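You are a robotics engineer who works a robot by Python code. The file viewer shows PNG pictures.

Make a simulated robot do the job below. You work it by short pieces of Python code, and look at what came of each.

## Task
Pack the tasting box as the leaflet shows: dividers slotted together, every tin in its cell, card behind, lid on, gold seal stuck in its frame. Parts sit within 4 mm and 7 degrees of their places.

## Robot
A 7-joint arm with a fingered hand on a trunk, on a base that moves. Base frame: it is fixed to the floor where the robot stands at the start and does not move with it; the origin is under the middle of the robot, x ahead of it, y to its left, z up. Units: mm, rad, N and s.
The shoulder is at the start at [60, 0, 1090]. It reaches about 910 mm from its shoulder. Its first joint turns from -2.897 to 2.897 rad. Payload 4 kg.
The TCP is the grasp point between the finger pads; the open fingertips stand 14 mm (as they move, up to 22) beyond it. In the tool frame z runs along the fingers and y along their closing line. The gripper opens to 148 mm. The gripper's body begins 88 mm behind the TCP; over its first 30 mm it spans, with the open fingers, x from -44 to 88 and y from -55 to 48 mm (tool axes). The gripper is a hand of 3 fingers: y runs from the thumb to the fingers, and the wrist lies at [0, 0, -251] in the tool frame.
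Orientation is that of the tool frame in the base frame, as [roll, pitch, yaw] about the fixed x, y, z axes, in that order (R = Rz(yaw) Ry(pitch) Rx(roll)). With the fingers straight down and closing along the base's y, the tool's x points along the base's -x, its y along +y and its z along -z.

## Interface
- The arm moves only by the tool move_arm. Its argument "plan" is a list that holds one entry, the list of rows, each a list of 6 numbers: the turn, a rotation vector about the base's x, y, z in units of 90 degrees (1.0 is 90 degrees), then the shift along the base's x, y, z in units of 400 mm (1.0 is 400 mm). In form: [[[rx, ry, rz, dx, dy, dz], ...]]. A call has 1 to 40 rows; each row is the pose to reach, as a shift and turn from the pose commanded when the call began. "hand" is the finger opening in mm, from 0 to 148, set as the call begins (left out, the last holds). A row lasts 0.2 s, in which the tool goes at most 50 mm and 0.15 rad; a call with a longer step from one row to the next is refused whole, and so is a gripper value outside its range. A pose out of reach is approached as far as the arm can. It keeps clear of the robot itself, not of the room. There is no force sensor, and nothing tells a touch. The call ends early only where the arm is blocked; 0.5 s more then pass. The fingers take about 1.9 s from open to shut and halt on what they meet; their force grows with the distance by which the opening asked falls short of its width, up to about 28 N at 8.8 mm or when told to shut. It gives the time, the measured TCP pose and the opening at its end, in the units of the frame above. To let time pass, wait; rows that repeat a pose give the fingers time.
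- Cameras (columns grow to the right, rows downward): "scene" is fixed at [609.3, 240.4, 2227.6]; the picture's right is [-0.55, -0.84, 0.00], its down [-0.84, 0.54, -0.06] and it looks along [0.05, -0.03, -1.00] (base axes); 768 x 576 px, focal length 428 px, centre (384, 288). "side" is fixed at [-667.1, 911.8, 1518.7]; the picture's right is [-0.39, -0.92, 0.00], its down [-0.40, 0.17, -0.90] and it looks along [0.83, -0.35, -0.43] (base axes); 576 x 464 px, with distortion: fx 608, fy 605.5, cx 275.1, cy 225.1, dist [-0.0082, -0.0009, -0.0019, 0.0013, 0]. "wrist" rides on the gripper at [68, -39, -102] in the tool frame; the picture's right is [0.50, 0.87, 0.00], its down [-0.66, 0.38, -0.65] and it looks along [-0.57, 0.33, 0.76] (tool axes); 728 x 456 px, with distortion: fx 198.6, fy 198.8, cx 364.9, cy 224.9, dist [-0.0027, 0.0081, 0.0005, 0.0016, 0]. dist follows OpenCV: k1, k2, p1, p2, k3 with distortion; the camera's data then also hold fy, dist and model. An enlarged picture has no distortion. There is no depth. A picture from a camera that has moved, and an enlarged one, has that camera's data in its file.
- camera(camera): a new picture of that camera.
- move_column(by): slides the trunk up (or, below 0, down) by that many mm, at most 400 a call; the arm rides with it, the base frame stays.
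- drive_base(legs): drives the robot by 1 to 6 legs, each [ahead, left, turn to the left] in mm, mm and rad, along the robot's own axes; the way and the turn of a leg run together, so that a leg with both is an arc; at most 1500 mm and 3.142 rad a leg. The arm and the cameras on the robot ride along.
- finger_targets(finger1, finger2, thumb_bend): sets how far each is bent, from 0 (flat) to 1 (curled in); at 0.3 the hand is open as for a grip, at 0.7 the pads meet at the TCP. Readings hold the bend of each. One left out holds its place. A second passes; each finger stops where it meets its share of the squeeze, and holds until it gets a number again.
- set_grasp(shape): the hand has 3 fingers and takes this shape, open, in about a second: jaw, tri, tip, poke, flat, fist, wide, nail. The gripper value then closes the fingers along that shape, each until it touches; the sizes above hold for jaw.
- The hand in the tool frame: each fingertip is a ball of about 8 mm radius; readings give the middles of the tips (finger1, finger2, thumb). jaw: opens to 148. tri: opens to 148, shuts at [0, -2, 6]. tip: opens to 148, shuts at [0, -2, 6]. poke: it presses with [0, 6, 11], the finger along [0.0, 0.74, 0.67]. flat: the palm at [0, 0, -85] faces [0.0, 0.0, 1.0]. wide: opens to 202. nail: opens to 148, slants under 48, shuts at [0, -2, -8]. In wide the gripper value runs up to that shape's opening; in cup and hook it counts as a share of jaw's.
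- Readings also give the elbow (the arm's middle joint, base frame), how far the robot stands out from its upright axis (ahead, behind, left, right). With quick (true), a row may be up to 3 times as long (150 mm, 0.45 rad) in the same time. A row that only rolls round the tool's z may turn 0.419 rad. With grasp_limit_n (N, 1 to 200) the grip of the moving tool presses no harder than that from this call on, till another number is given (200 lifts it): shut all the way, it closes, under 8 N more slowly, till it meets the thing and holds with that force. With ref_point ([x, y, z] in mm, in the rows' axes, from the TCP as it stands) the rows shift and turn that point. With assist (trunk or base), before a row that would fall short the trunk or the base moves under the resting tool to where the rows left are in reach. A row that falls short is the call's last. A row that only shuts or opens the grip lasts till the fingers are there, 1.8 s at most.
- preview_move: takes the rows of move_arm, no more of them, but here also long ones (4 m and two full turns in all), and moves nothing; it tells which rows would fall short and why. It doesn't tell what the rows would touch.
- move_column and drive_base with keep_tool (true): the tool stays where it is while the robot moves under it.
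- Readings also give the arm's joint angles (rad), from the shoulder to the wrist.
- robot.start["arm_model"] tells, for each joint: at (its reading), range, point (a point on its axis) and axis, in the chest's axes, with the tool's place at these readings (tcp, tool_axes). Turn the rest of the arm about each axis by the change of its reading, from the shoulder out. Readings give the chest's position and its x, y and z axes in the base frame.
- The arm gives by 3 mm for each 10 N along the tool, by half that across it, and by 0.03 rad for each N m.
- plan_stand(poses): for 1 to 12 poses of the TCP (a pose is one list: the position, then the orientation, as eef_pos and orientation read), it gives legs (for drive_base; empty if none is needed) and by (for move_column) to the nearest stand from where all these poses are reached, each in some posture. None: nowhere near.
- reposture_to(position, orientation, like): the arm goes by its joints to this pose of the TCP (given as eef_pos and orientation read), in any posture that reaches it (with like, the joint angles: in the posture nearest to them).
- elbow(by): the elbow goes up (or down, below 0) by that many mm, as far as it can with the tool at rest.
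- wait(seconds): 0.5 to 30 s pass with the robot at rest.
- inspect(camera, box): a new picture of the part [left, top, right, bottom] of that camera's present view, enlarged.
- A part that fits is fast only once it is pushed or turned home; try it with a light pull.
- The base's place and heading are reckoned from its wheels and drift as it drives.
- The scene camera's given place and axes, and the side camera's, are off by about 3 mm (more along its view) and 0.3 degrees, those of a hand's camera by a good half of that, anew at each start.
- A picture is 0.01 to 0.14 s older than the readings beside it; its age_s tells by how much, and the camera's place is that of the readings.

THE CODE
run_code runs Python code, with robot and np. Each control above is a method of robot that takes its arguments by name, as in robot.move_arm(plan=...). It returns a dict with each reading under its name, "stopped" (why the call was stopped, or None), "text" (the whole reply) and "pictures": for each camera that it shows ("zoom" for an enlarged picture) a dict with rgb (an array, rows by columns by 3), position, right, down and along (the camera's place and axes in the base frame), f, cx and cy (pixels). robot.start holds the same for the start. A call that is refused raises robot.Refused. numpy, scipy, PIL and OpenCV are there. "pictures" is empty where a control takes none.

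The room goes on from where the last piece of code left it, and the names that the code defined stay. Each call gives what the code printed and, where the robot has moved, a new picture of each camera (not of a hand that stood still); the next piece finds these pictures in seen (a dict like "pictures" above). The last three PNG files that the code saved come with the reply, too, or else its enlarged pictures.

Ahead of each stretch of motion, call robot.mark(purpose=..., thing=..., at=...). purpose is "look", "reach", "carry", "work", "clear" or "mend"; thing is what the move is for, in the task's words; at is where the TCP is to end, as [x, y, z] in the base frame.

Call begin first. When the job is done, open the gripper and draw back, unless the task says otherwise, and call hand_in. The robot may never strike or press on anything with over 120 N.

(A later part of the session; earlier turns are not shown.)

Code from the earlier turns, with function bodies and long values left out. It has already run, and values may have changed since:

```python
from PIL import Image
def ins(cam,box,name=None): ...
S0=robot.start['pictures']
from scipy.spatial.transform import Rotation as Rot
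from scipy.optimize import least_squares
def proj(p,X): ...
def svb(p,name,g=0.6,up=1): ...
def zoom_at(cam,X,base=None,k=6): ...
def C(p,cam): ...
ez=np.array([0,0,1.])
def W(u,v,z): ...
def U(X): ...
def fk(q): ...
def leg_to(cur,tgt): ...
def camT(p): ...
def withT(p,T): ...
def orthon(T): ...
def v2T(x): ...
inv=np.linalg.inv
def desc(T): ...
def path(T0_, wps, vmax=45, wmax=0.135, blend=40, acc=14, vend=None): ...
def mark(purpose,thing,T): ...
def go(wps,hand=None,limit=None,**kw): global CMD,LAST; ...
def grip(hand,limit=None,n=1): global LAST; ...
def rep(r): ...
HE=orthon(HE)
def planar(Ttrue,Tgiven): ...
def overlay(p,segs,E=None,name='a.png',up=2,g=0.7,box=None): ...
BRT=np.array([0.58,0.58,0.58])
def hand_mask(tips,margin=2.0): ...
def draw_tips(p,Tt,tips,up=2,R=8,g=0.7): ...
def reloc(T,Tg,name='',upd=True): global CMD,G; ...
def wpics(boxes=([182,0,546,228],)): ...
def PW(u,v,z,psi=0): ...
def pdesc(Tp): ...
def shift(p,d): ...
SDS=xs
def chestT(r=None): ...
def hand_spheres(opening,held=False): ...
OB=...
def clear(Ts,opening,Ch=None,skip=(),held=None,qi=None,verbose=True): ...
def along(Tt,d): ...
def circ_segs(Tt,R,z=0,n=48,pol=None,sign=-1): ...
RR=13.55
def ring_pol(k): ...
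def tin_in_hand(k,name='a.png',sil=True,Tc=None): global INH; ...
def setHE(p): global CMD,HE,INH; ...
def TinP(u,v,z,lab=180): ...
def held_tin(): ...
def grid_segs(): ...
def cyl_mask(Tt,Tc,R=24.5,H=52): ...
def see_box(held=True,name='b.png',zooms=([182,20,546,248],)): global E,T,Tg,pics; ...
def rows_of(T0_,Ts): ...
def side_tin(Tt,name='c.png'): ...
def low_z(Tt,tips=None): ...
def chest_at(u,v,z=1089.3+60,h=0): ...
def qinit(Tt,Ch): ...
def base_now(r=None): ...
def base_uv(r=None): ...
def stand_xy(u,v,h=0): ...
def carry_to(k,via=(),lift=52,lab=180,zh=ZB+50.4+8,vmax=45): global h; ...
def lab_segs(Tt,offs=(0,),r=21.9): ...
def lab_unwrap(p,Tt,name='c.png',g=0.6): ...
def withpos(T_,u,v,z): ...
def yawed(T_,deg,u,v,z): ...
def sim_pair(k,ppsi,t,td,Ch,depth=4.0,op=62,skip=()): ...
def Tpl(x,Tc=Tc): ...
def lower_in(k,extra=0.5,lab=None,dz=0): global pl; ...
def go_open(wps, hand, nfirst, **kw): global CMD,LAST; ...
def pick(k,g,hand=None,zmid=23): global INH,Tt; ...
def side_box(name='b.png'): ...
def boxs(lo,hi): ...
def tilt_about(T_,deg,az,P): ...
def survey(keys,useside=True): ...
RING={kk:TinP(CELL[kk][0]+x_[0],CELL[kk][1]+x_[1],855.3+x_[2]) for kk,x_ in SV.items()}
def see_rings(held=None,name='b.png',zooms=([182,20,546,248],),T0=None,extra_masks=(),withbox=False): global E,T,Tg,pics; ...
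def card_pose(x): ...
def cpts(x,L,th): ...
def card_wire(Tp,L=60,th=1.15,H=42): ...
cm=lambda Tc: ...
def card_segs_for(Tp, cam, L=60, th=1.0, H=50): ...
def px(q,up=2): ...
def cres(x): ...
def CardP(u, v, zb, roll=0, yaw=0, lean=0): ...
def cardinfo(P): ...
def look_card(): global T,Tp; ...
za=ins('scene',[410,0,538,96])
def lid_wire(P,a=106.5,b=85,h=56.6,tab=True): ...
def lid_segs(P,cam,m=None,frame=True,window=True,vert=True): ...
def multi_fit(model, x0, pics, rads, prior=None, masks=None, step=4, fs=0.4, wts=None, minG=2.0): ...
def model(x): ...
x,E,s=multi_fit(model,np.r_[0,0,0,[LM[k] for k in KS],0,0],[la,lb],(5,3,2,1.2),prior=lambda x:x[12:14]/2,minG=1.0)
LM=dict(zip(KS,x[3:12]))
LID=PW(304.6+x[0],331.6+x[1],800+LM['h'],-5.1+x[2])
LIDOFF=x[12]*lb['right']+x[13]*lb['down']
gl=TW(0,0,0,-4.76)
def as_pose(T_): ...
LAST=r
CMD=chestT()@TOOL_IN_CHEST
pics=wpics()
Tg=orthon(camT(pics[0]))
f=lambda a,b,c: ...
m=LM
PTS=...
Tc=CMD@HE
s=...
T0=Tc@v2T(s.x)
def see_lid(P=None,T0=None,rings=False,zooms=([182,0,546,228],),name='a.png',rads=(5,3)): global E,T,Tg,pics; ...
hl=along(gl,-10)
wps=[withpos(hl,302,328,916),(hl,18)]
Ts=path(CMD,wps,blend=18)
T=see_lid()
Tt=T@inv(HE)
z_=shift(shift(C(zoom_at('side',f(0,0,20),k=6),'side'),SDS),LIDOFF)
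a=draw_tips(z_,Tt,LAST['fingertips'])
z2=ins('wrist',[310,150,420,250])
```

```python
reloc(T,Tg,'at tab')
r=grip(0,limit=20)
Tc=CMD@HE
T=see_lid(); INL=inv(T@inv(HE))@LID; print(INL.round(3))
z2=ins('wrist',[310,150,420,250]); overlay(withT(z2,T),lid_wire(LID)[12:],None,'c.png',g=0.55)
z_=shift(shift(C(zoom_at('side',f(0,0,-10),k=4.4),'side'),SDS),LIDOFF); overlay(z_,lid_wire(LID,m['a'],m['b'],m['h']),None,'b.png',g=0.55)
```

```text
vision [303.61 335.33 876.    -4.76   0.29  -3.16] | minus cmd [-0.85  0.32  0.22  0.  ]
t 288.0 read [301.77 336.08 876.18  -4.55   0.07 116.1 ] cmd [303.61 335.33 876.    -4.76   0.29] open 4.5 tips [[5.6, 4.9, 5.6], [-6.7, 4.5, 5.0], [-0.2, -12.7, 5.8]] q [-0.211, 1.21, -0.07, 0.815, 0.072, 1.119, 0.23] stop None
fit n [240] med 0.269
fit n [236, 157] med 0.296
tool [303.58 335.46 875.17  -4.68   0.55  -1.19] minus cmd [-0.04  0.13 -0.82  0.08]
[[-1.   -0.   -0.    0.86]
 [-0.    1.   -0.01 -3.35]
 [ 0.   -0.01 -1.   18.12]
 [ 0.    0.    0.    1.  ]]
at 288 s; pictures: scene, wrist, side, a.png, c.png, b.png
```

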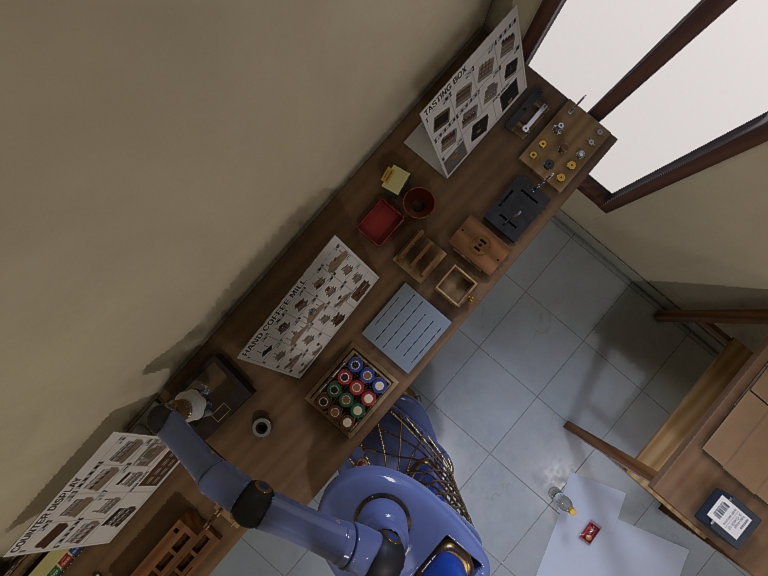

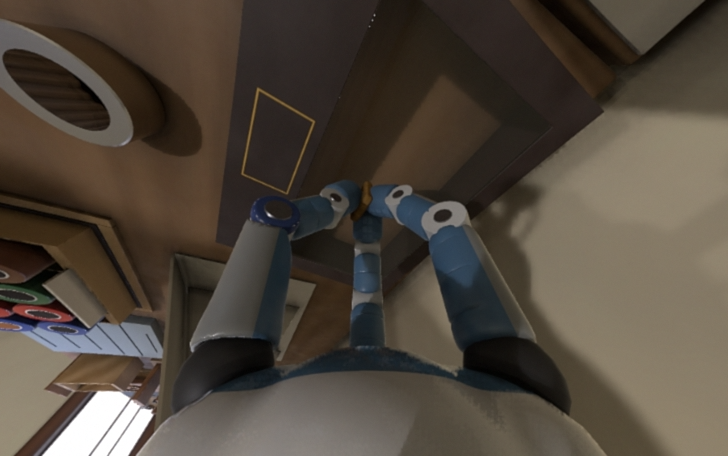

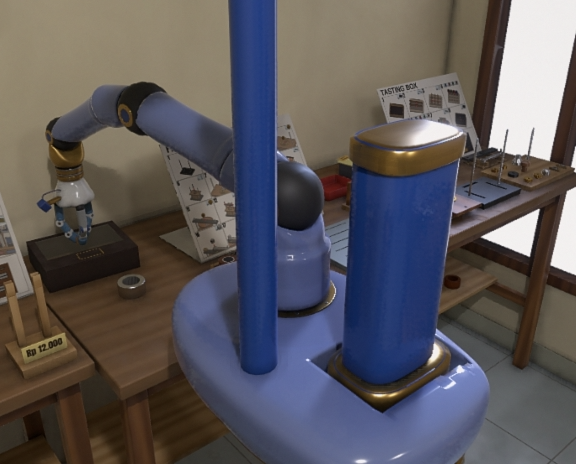

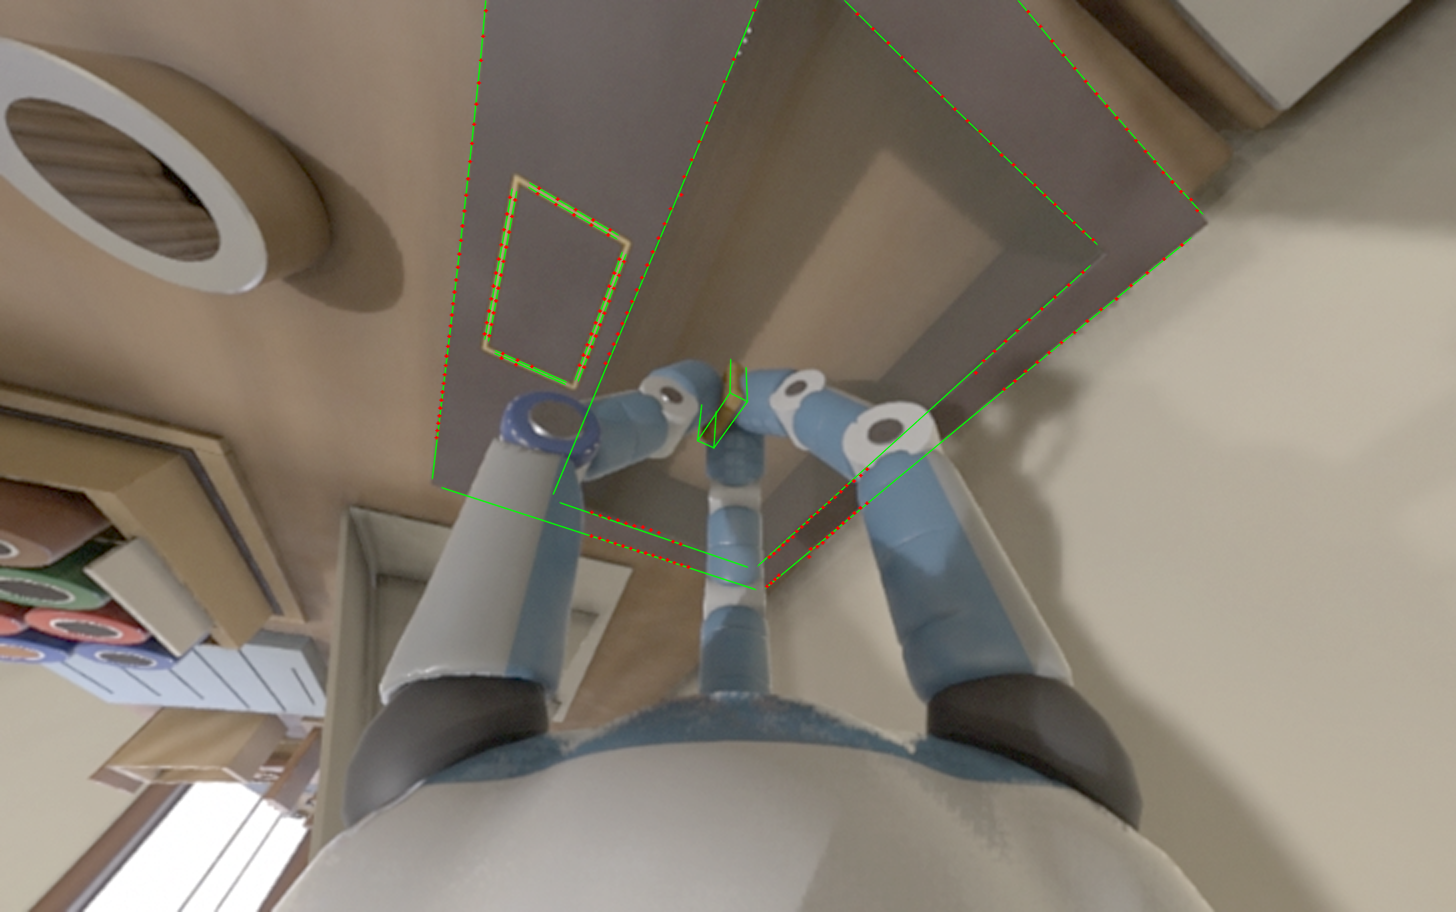

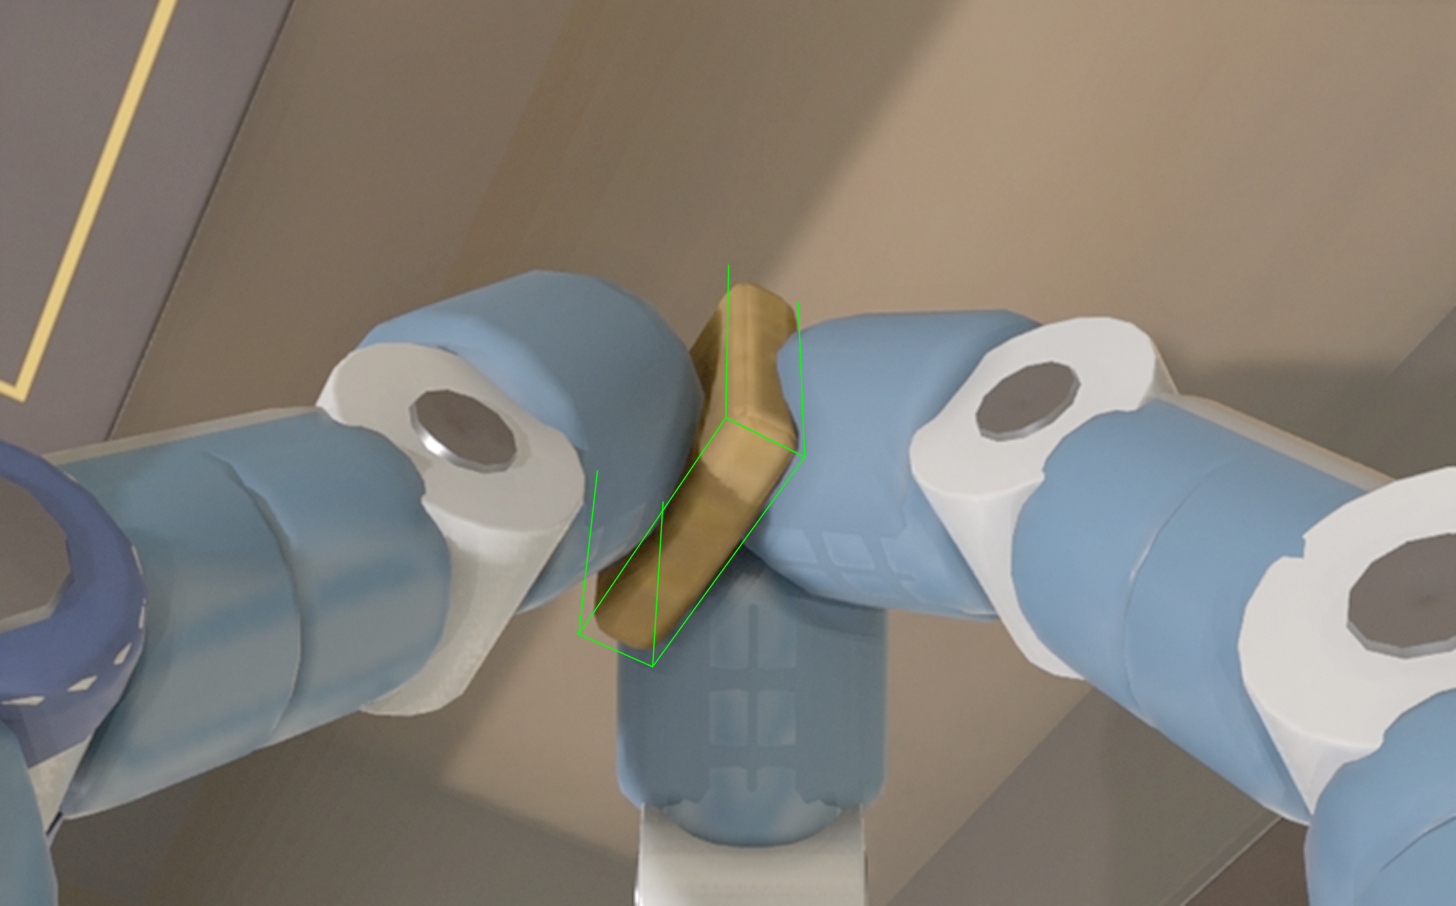

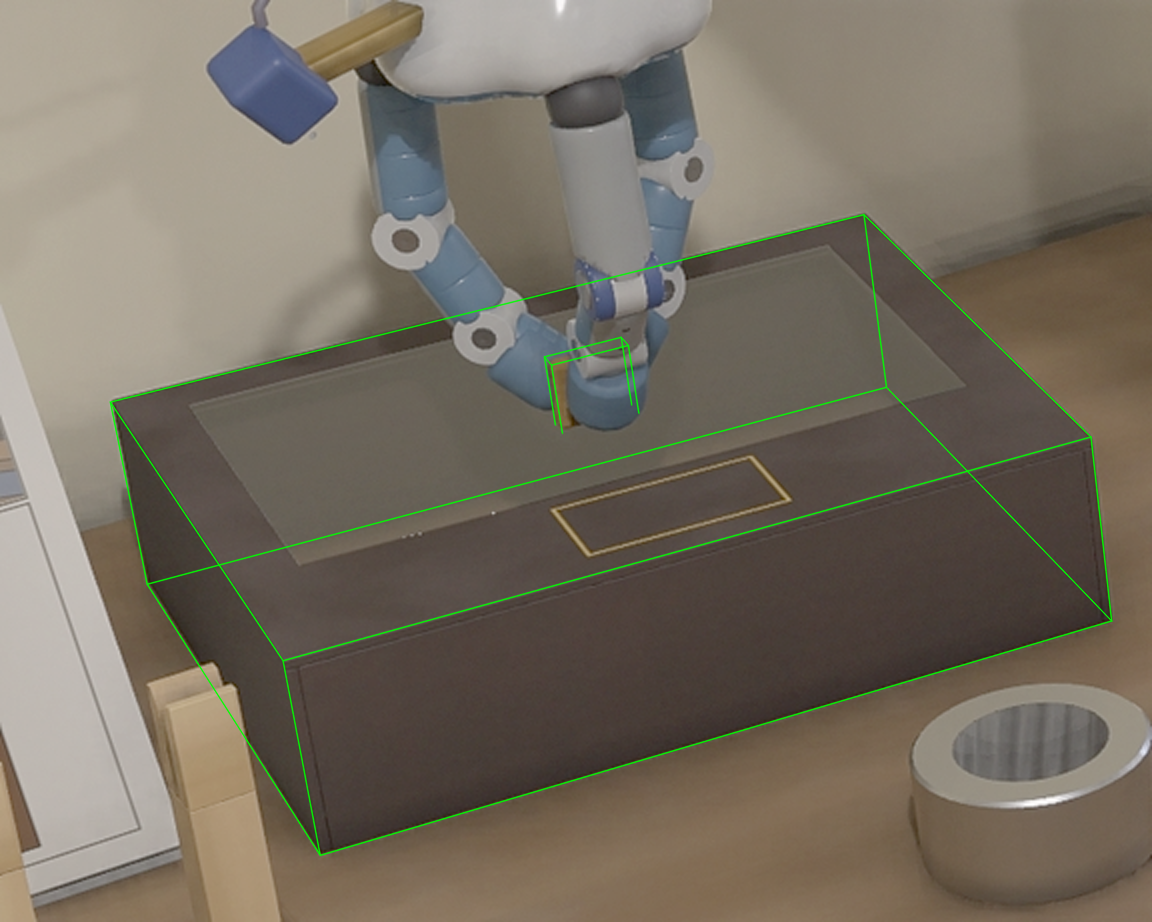

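```python
del OB['lid'], OB['tab']
BOXC=(0.0,4.3)
def LidP(u,v,zb,roll=0,pitch=0,yaw=0):
    # (u,v,zb): middle of the lower rim; roll>0: right side lower; pitch>0: front side lower
    return PW(u,v,zb,yaw)@v2T([0,0,0,np.radians(pitch),np.radians(roll),0])@v2T([0,0,LM['h'],0,0,0])
def tool_lid(P): return P@inv(INL)
mark('carry','lid',tool_lid(LidP(*BOXC,805.3)))
c0=U(CMD[:3,3])
r=go([(withpos(CMD,c0[0],c0[1],c0[2]+14),8),(withpos(CMD,c0[0]-1,c0[1]-10,c0[2]+48),18)],blend=8)
P=CMD@INL
T=see_lid(P=P,rads=(8,4)); INL2=inv(T@inv(HE))@P; d=inv(INL)@INL2; print(d[:3,3],np.degrees(Rot.from_matrix(d[:3,:3]).as_rotvec()))
z_=shift(shift(C(zoom_at('side',(P@[0,0,-20,1])[:3],k=4.0),'side'),SDS),LIDOFF); overlay(z_,lid_wire(CMD@INL2,m['a'],m['b'],m['h']),None,'b.png',g=0.55)
```

```text
t 289.5 read [299.87 326.84 924.08  -4.55   0.21 175.45] cmd [302.61 325.33 924.    -4.76   0.29] open 4.5 tips [[5.4, 4.5, 5.5], [-6.2, 4.0, 5.4], [-0.2, -12.7, 5.8]] q [-0.215, 1.086, -0.072, 0.909, 0.068, 1.145, 0.23] stop None
fit n [243] med 0.367
fit n [245, 141] med 0.33
tool [302.85 325.46 923.79  -4.53   1.53   2.79] minus cmd [ 0.24  0.13 -0.21  0.22]
[0.17 0.27 0.14] [ 1.23  0.19 -0.22]
at 289 s; pictures: scene, wrist, side, a.png, b.png
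```

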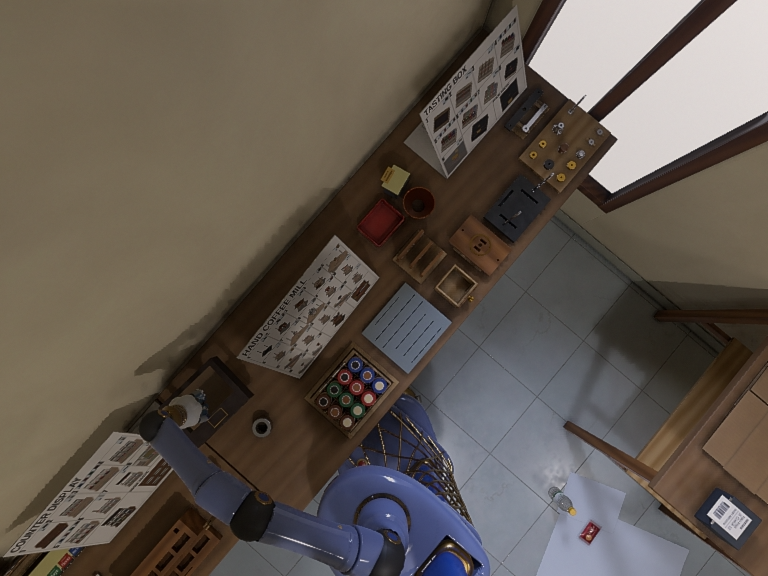

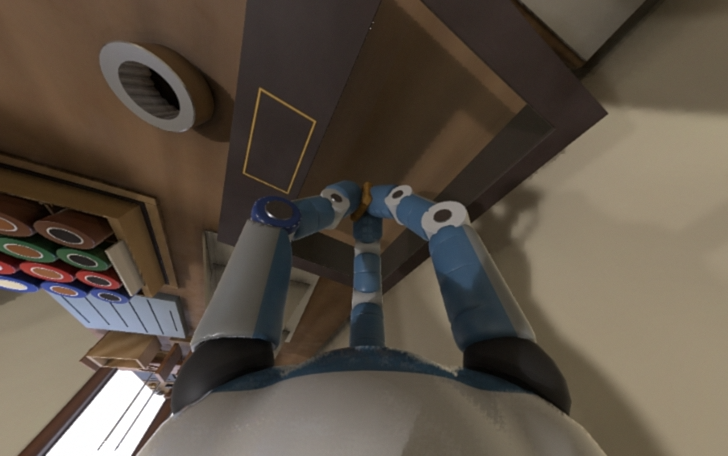

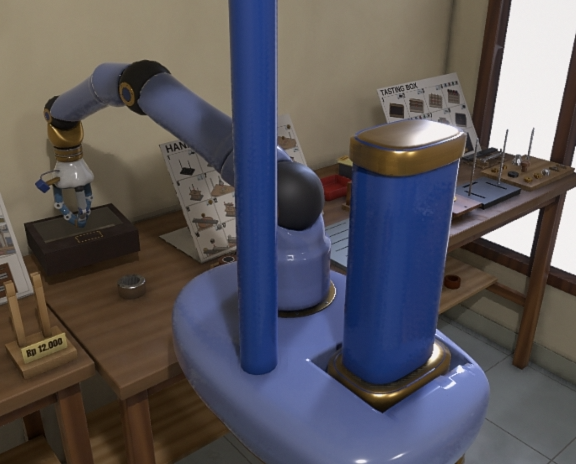

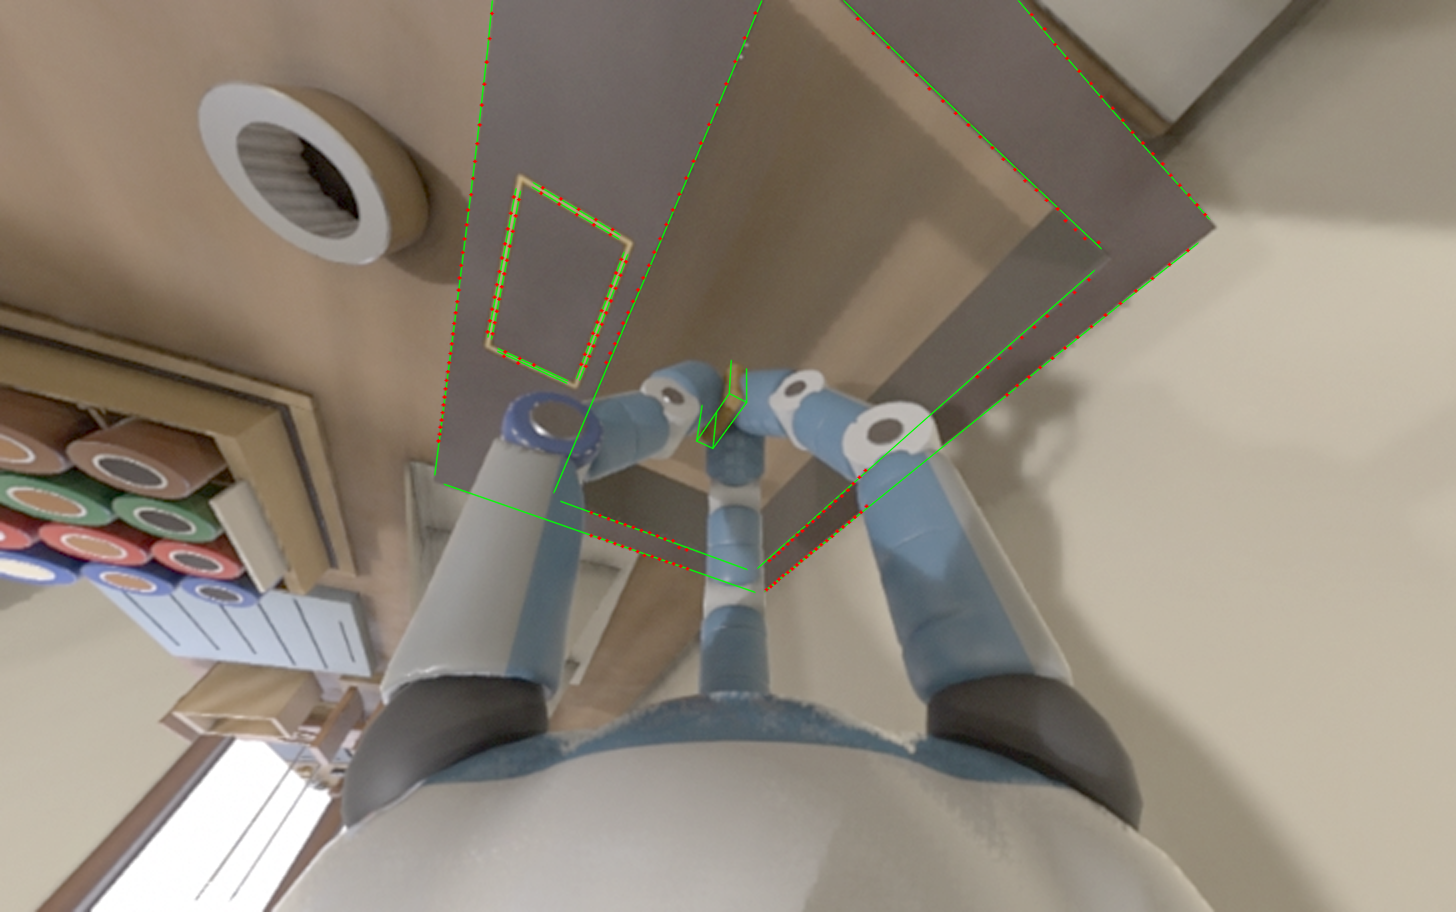

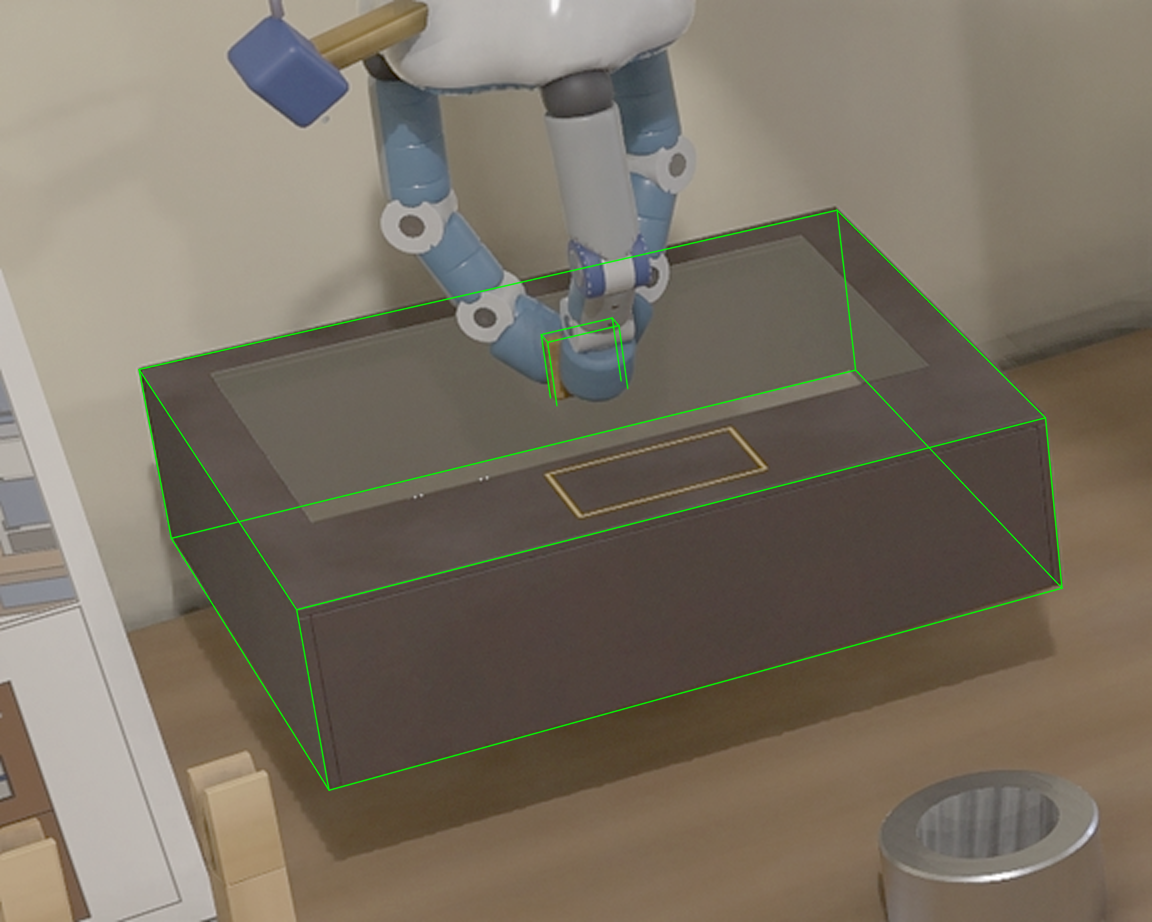

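```python
INL=INL2
S2=(-110,-400); b0=base_uv(); print(b0)
Ch2=chest_at(*S2); Ch1=chestT()
hov=tool_lid(LidP(*BOXC,873,pitch=0.5))
pre=Ch1@inv(Ch2)@hov; pre[2,3]=hov[2,3]; print(desc(pre))
LIDS=np.array([[x_,y_,z_,3.0] for x_ in np.linspace(-107,107,9) for y_ in np.linspace(-85.5,85.5,7) for z_ in (0,-57) if abs(x_)>106 or abs(y_)>85])
def held_lid(): return np.c_[LIDS[:,:3]@INL[:3,:3].T+INL[:3,3],LIDS[:,3]]
Ts=path(CMD,[pre],vmax=38,acc=10); Q=clear(Ts,5,held=held_lid()); print(len(Ts))
TIC=inv(Ch1)@pre
for f_ in np.linspace(0,1,6):
    Ch=chest_at(b0[0]+f_*(S2[0]-b0[0]),b0[1]+f_*(S2[1]-b0[1])); clear([Ch@TIC],5,Ch,held=held_lid(),qi=Q[-1])
```

```text
[ 186.65 -348.04   -0.33]
[295.01  58.93 947.99   0.06   1.31  10.21]
ik err 0.0 q4 min 0.96 q7 0.26 0.29 [((18.5, 2, 108), 'burr')]
11
ik err 0.0 q4 min 2.17 q7 0.29 0.29 []
ik err 0.0 q4 min 2.17 q7 0.29 0.29 []
ik err 0.0 q4 min 2.17 q7 0.29 0.29 [((13.5, 0, 116), 'brL'), ((13.8, 0, 122), 'brM'), ((14.3, 0, 126), 'brD'), ((25.4, 0, 120), 'grL'), ((26.1, 0, 124), 'grM'), ((27.5, 0, 128), 'grD')]
ik err 0.0 q4 min 2.17 q7 0.29 0.29 [((13.5, 0, 108), 'brL'), ((13.5, 0, 116), 'grL'), ((14.0, 0, 124), 'grM'), ((14.5, 0, 128), 'grD'), ((19.5, 0, 124), 'rdM'), ((19.9, 0, 120), 'rdL'), ((19.9, 0, 128), 'rdD')]
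ik err 0.0 q4 min 2.17 q7 0.29 0.29 [((13.5, 0, 100), 'brL'), ((13.5, 0, 108), 'grL'), ((13.5, 0, 116), 'rdL'), ((14.5, 0, 124), 'rdM'), ((14.6, 0, 128), 'rdD'), ((15.3, 0, 122), 'blL'), ((15.9, 0, 128), 'blD'), ((16.3, 0, 124), 'blM')]
ik err 0.0 q4 min 2.17 q7 0.29 0.29 [((15.4, 0, 100), 'grL'), ((15.4, 0, 108), 'rdL'), ((15.5, 0, 92), 'brL'), ((15.5, 0, 116), 'blL'), ((16.3, 0, 84), 'brM'), ((16.5, 0, 126), 'blM'), ((17.5, 0, 88), 'brD'), ((17.6, 0, 130), 'blD'), ((21.7, 0, 102), 'grD'), ((21.7, 0, 110), 'rdD')]
at 289 s; pictures: none, as the robot has not moved
```

```python
mark('carry','lid',tool_lid(LidP(*BOXC,805.3)))
r=go([pre],vmax=38,acc=10)
P=CMD@INL
T=see_lid(P=P,rads=(6,3)); INL2=inv(T@inv(HE))@P; d=inv(INL)@INL2; print(d[:3,3],np.degrees(Rot.from_matrix(d[:3,:3]).as_rotvec()))
ok=np.linalg.norm(d[:3,3])<3 and Rot.from_matrix(d[:3,:3]).magnitude()<0.04
if ok:
    TOOL_IN_CHEST=inv(chestT())@CMD
    r=robot.drive_base(legs=[leg_to(base_now(),stand_xy(*S2))]); LAST=r; STAND=6; print(r['stopped'])
    CMD=chestT()@TOOL_IN_CHEST; rep(r); print(base_uv())
    P=CMD@INL2
    la=C(zoom_at('scene',W(0,0,900),k=5),'scene'); lb=shift(C(zoom_at('side',W(0,0,870),k=4.0),'side'),SDS)
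    overlay(la,lid_wire(P,m['a'],m['b'],m['h']),None,'a.png',g=0.55); overlay(lb,lid_wire(P,m['a'],m['b'],m['h']),None,'b.png',g=0.55)
```

```text
t 292.2 read [292.2   60.81 948.68   0.14   0.79  -8.23] cmd [295.01  58.93 947.99   0.06   1.31] open 4.9 tips [[5.4, 4.5, 5.5], [-6.2, 4.0, 5.4], [-0.2, -12.7, 5.8]] q [-0.33, 0.38, -0.047, 2.176, 0.042, 0.599, 0.246] stop None
fit n [241] med 0.247
fit n [238, 146] med 0.232
tool [294.89  58.85 947.71   0.25   1.02  41.77] minus cmd [-0.12 -0.08 -0.28  0.18]
[-0.27 -0.08  0.32] [-0.52  0.44 -0.19]
None
t 294.6 read [  9.17  12.33 948.48   0.43   0.96  -6.44] cmd [ 11.85   9.27 947.79   0.39   1.3 ] open 4.9 tips [[4.2, 3.1, 5.3], [-5.3, 3.3, 6.0], [-0.2, -12.7, 5.8]] q [-0.33, 0.38, -0.045, 2.175, 0.042, 0.602, 0.248] stop None
[ -99.26 -399.83   -0.04]
at 295 s; pictures: scene, wrist, side, a.png, b.png
```

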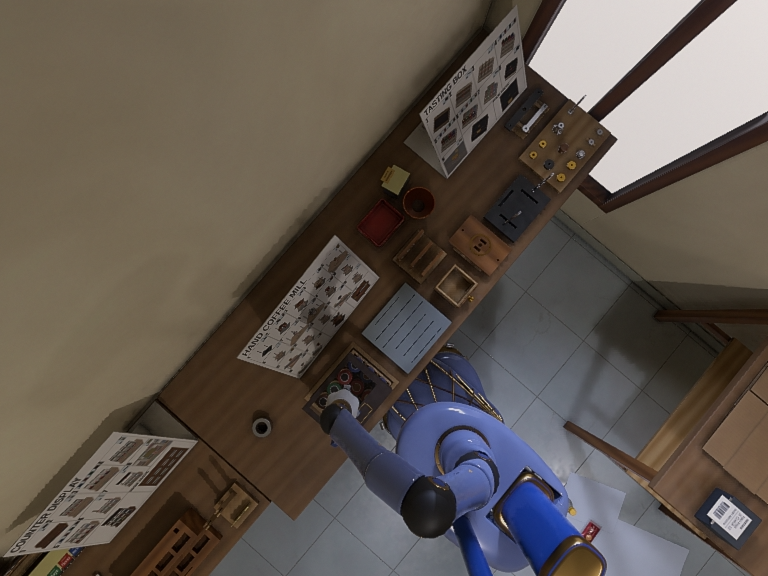

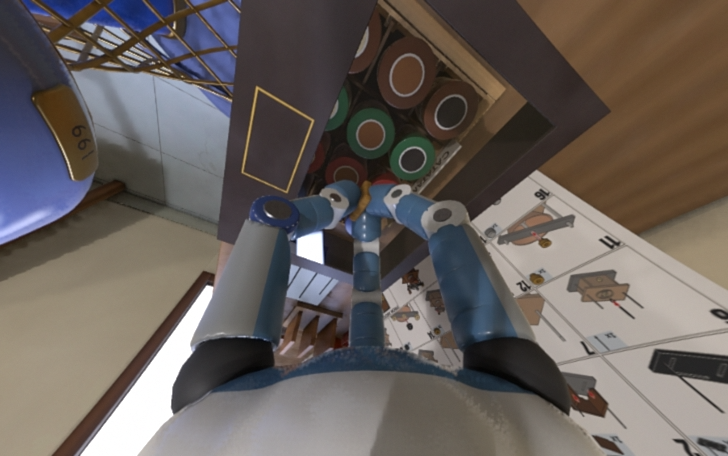

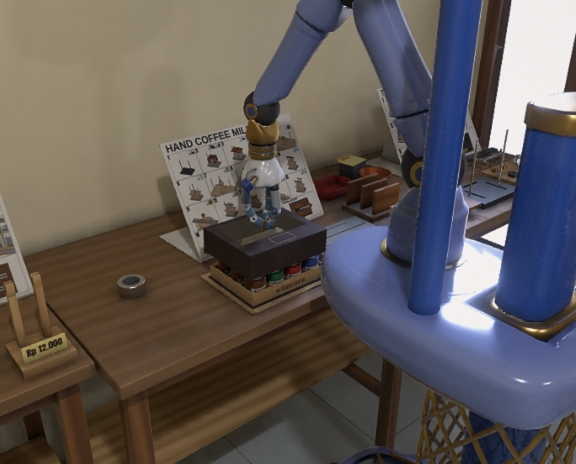

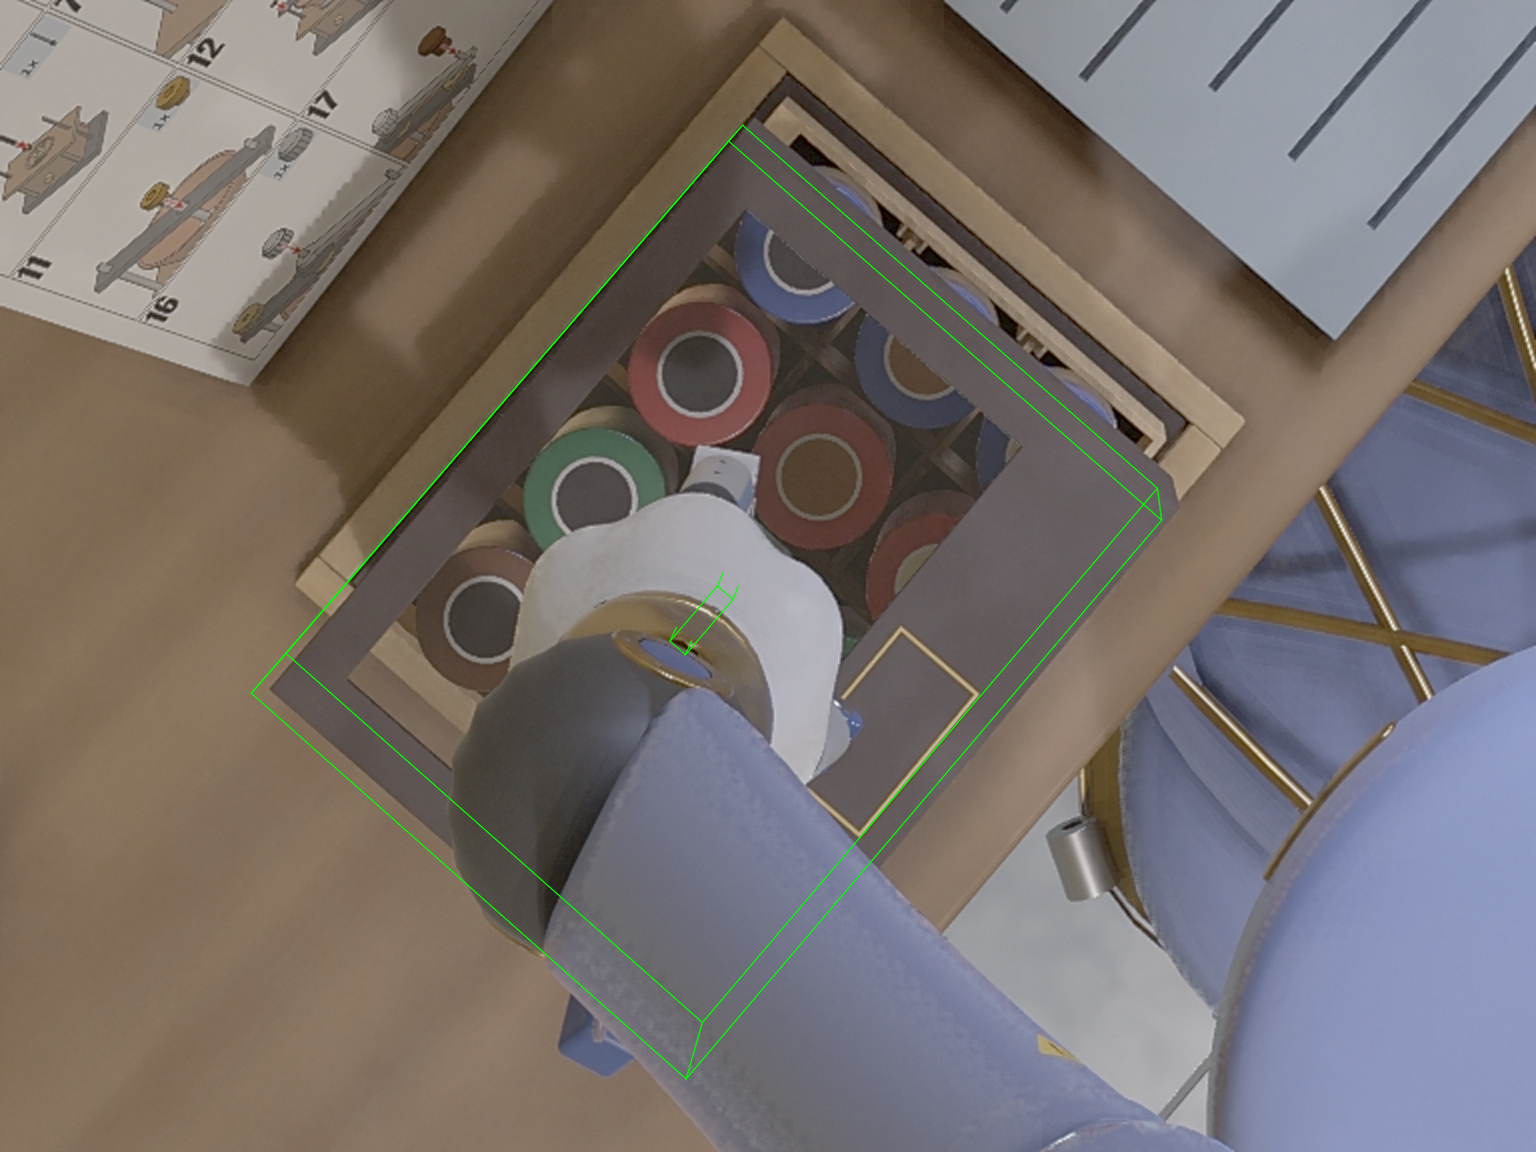

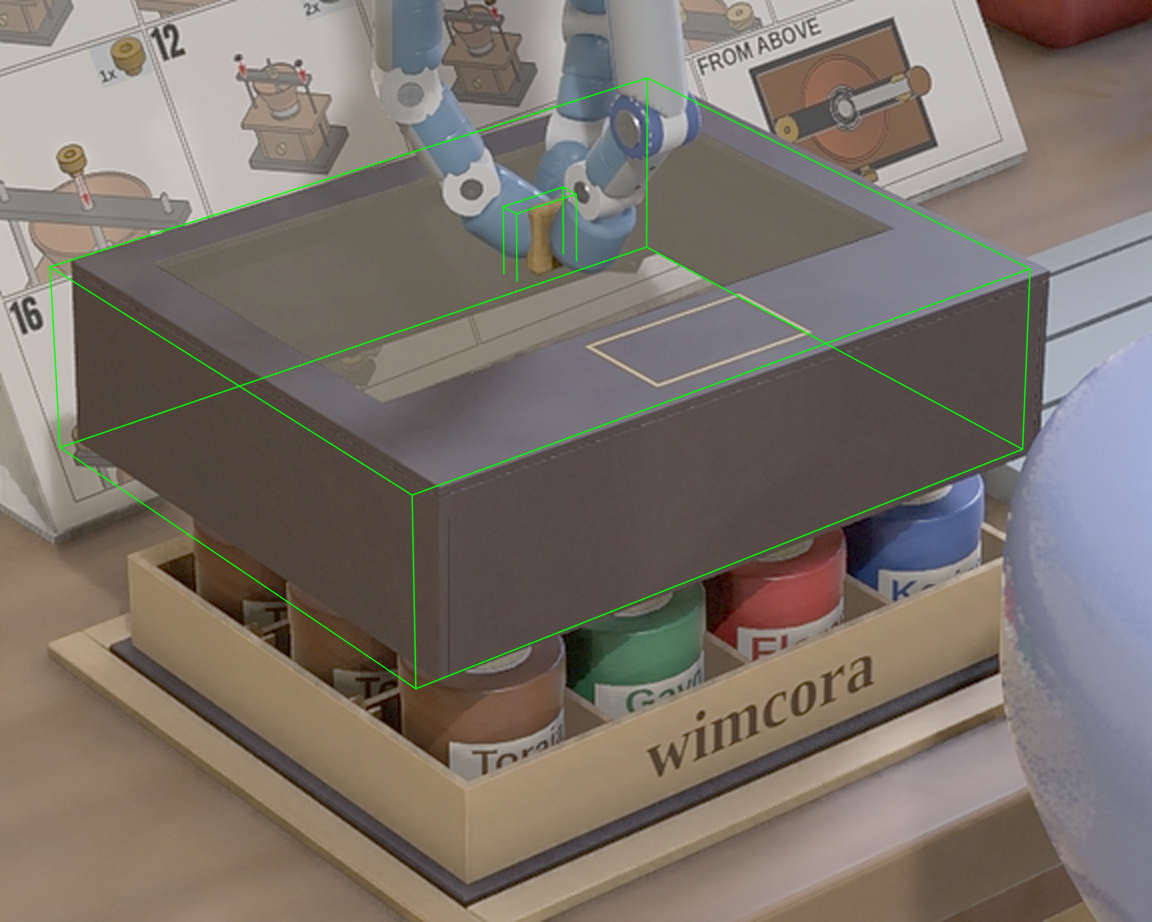

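```python
def arm_mask(cam,Tt=None,margin=4):
    Tt=CMD if Tt is None else Tt; Ch=chestT(); q=np.array(LAST['joint angles']); pts=fk(q)[2]@Ch[:3,:3].T+Ch[:3,3]
    A=[np.r_[pts[3]+t*(pts[5]-pts[3]),60-10*t] for t in np.linspace(0,1,20)]+[np.r_[pts[1]+t*(pts[3]-pts[1]),62] for t in np.linspace(0,1,10)]
    HS=hand_spheres(max(LAST['opening'],0)); S=np.vstack([np.c_[HS[:,:3]@Tt[:3,:3].T+Tt[:3,3],HS[:,3]],A])
    c=S[:,:3]-cam['position']; d=np.linalg.norm(c,axis=1); dirs=c/d[:,None]; cosr=np.sqrt(1-((S[:,3]+margin)/d)**2)
    def m_(X):
        x=X-cam['position']; n=np.linalg.norm(x); return bool(np.any((dirs@(x/n)>cosr)&(d-15<n)))
    return m_
CHEST_U=322.0   # column of the side picture right of which the chest hides the box
def side_mask(cam):
    am=arm_mask(cam); full=shift(C(S0['side'],'side'),SDS)
    def m_(X):
        q=proj(full,X); return am(X) or (q[0]>CHEST_U-3 and q[1]>243)
    return m_
def fit_lid(P0,rads=(5,3,2,1.2),new=True):
    global la,lb
    if new: la=C(zoom_at('scene',W(0,0,P0[2,3]-20),k=5.3),'scene'); lb=shift(C(zoom_at('side',W(0,0,P0[2,3]-45),k=4.0),'side'),SDS)
    model=lambda x:[(c,lid_segs(P0@v2T(x),c,window=False)) for c in (la,lb)]
    x,E,s=multi_fit(model,np.zeros(6),[la,lb],rads,masks=[arm_mask(la),side_mask(lb)],minG=1.0)
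    M=model(x); overlay(la,M[0][1],E[0],'a.png',g=0.55); overlay(lb,M[1][1],E[1],'b.png',g=0.55)
    return P0@v2T(x)
def lidinfo(P):
    print('lid rim centre',U((P@[0,0,-LM['h'],1])[:3]).round(2),'pitch,roll,yaw',pdesc(P)[3:].round(2))
    for nm,a in (('FL',(-1,-1)),('FR',(1,-1)),('BL',(-1,1)),('BR',(1,1))): print('  ',nm,U((P@[a[0]*(LM['a']-3),a[1]*(LM['b']-3),-LM['h'],1])[:3]).round(2),end='')
    print()
f=lambda a,b,c,P_:(P_@[a,b,c,1])[:3]
PTS=[(lb,(-m['a'],m['b'],0),(71,260)),(lb,(m['a'],-m['b'],0),(1050,272)),(lb,(-m['a'],-m['b'],0),(438,488)),(lb,(-m['fx'],m['fy']+m['fh'],0),(587,347)),(lb,(m['fx'],m['fy']-m['fh'],0),(811,332)),
     (la,(-m['a'],m['b'],0),(270,688)),(la,(m['fx'],m['fy']+m['fh'],0),(901,628)),(la,(m['fx'],m['fy']-m['fh'],0),(978,694))]
s=least_squares(lambda x:np.concatenate([proj(c,f(*a,P@v2T(x)))-px(q) for c,a,q in PTS]),np.zeros(6)); P1=P@v2T(s.x); lidinfo(P1)
PL=fit_lid(P1); lidinfo(PL)
```

```text
lid rim centre [  8.32   2.97 873.08] pitch,roll,yaw [0.07 1.28 0.21]
   FL [112.15 -79.94 875.29]   FR [-96.11 -79.18 870.65]   BL [112.74  85.13 875.51]   BR [-95.51  85.89 870.86]
fit n [165, 230] med 0.257
lid rim centre [  8.46   2.98 873.42] pitch,roll,yaw [0.08 1.28 0.23]
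   FL [112.26 -79.97 875.63]   FR [-95.99 -79.14 870.99]   BL [112.91  85.1  875.86]   BR [-95.34  85.93 871.21]
at 295 s; pictures: a.png, b.png
```

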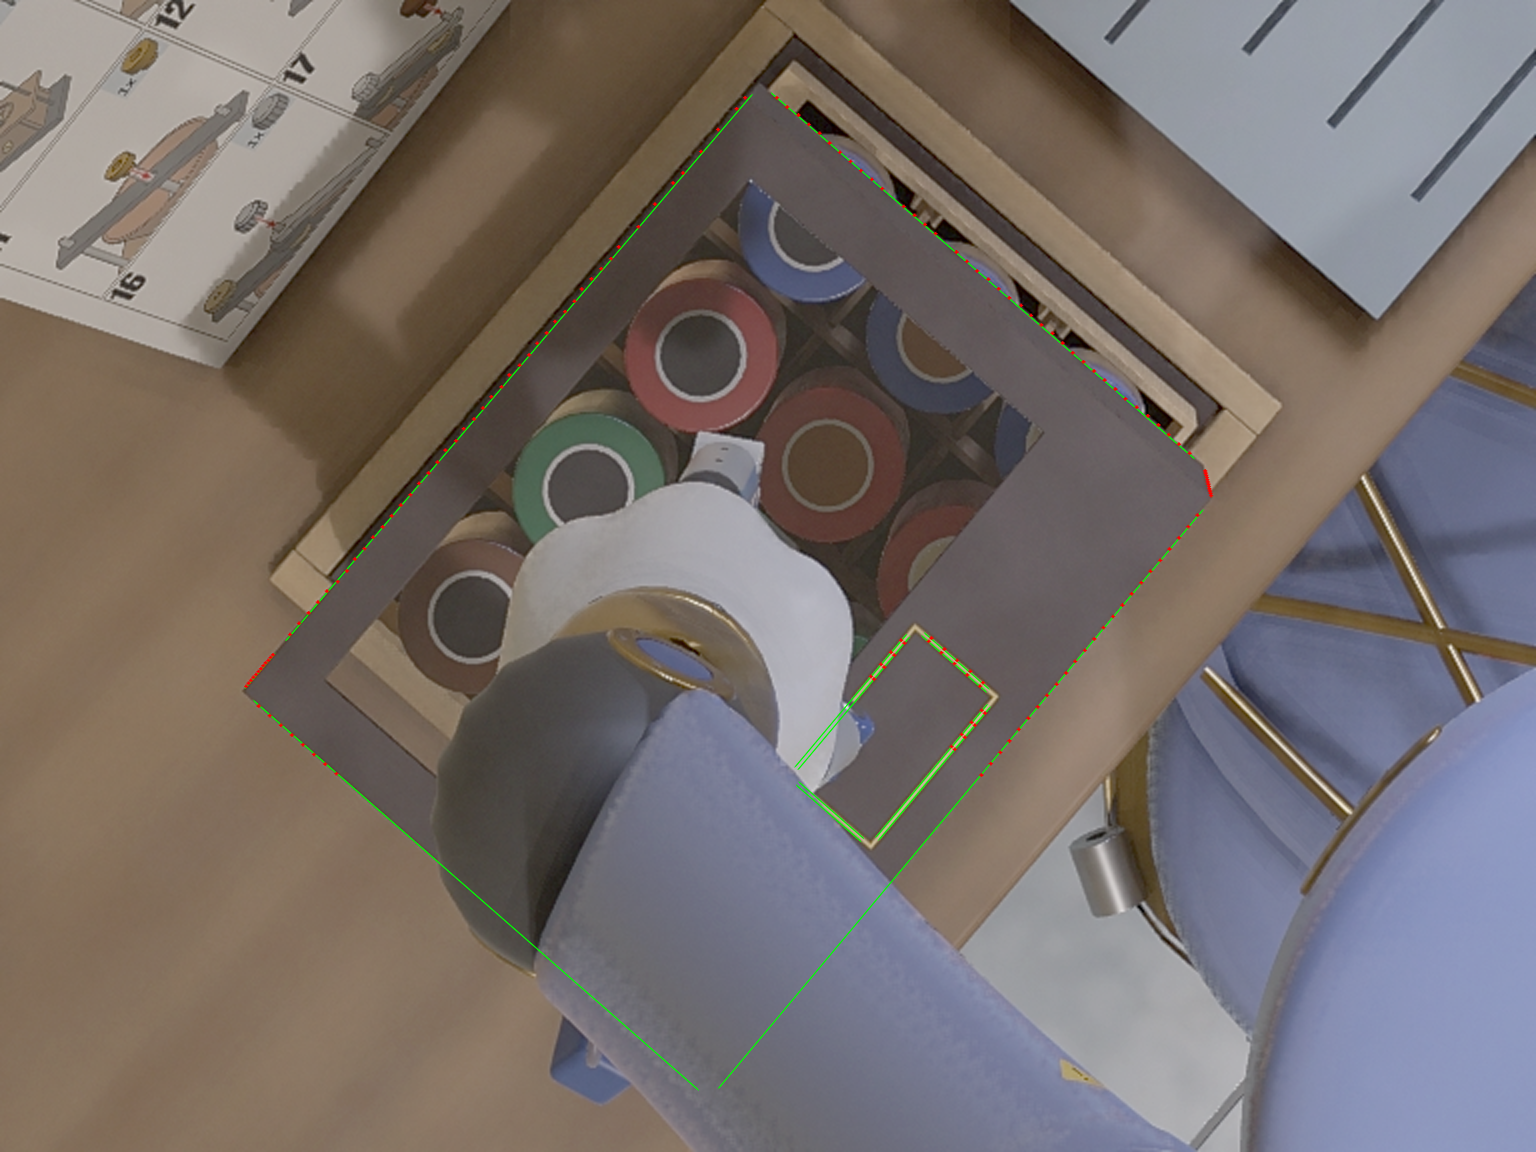

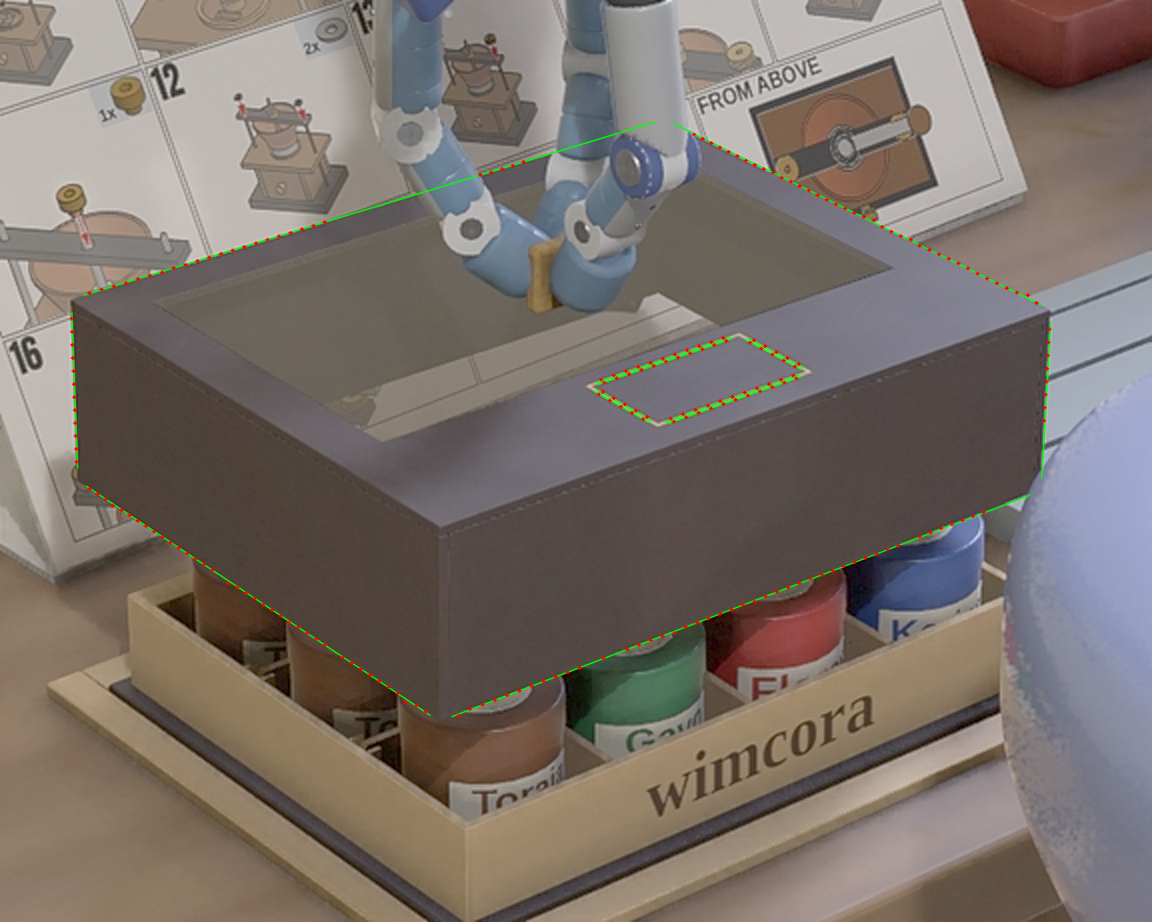

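```python
def boxo_segs(x,which):
    B=PW(x[0],x[1],0,x[2]); a,b=x[3],x[4]; zt,zb=834.9+x[5],805.3+x[6]; f=lambda p,q,z:(B@[p,q,z,1])[:3]; ex,ey=B[:3,0],B[:3,1]
    if which=='scene':
        return [(f(a,-b+3,zb),f(a,b-3,zb),(-ex,BRT)),(f(-a+3,b,zt),f(a-3,b,zt),(-ey,BRT)),(f(-a+3,-b,zt),f(a-3,-b,zt),(ey,BRT))]
    return [(f(-a,-b+3,zb),f(-a,b-3,zb),(ez,BRT)),(f(-a+3,-b,zb),f(a-3,-b,zb),(ez,BRT)),(f(-a,b,zb+9),f(-a,b,zt-2),(ex,BRT)),
            (f(-a+3,-b+6,zt),f(-a+3,b-14,zt),(-ex,BRT)),(f(-a+6,-b+3,zt),f(a-6,-b+3,zt),(-ey,BRT))]
lb2=shift(C(zoom_at('side',W(0,0,825),k=4.0),'side'),SDS)
hidden=lambda X:(U(X)[0]>-10 and U(X)[1]>20) or U(X)[0]>95
model=lambda x:[(za,boxo_segs(x,'scene')),(lb2,boxo_segs(x,'side'))]
x,E,s=multi_fit(model,[0,4.5,0,103.1,81.6,0,0],[za,lb2],(3,2,1.2),masks=[hidden,side_mask(lb2)],prior=lambda x:[x[5]/0.3,x[6]/0.3]); print(x.round(2)); XB=x
M=model(x); overlay(za,M[0][1],E[0],'a.png',g=0.55); overlay(lb2,M[1][1],E[1],'b.png',g=0.55)
def model(x):
    mm_=dict(LM); mm_.update(a=x[6],b=x[7],h=x[8]); return [(c,lid_segs(PL@v2T(x[:6]),c,mm_,window=False)) for c in (la,lb)]
x,E,s=multi_fit(model,np.r_[np.zeros(6),LM['a'],LM['b'],LM['h']],[la,lb],(2,1.2),masks=[arm_mask(la),side_mask(lb)],minG=1.0); print(x[:3].round(2),np.degrees(x[3:6]).round(2),x[6:].round(2))
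```

```text
fit n [0, 169] med 0.043
[-48351.61     -1.08     -0.01  48454.76     81.45      0.02     -0.02]
fit n [164, 231] med 0.265
[0. 0. 0.] [0. 0. 0.] [107.16  85.53  57.08]
at 295 s; pictures: a.png, b.png
```

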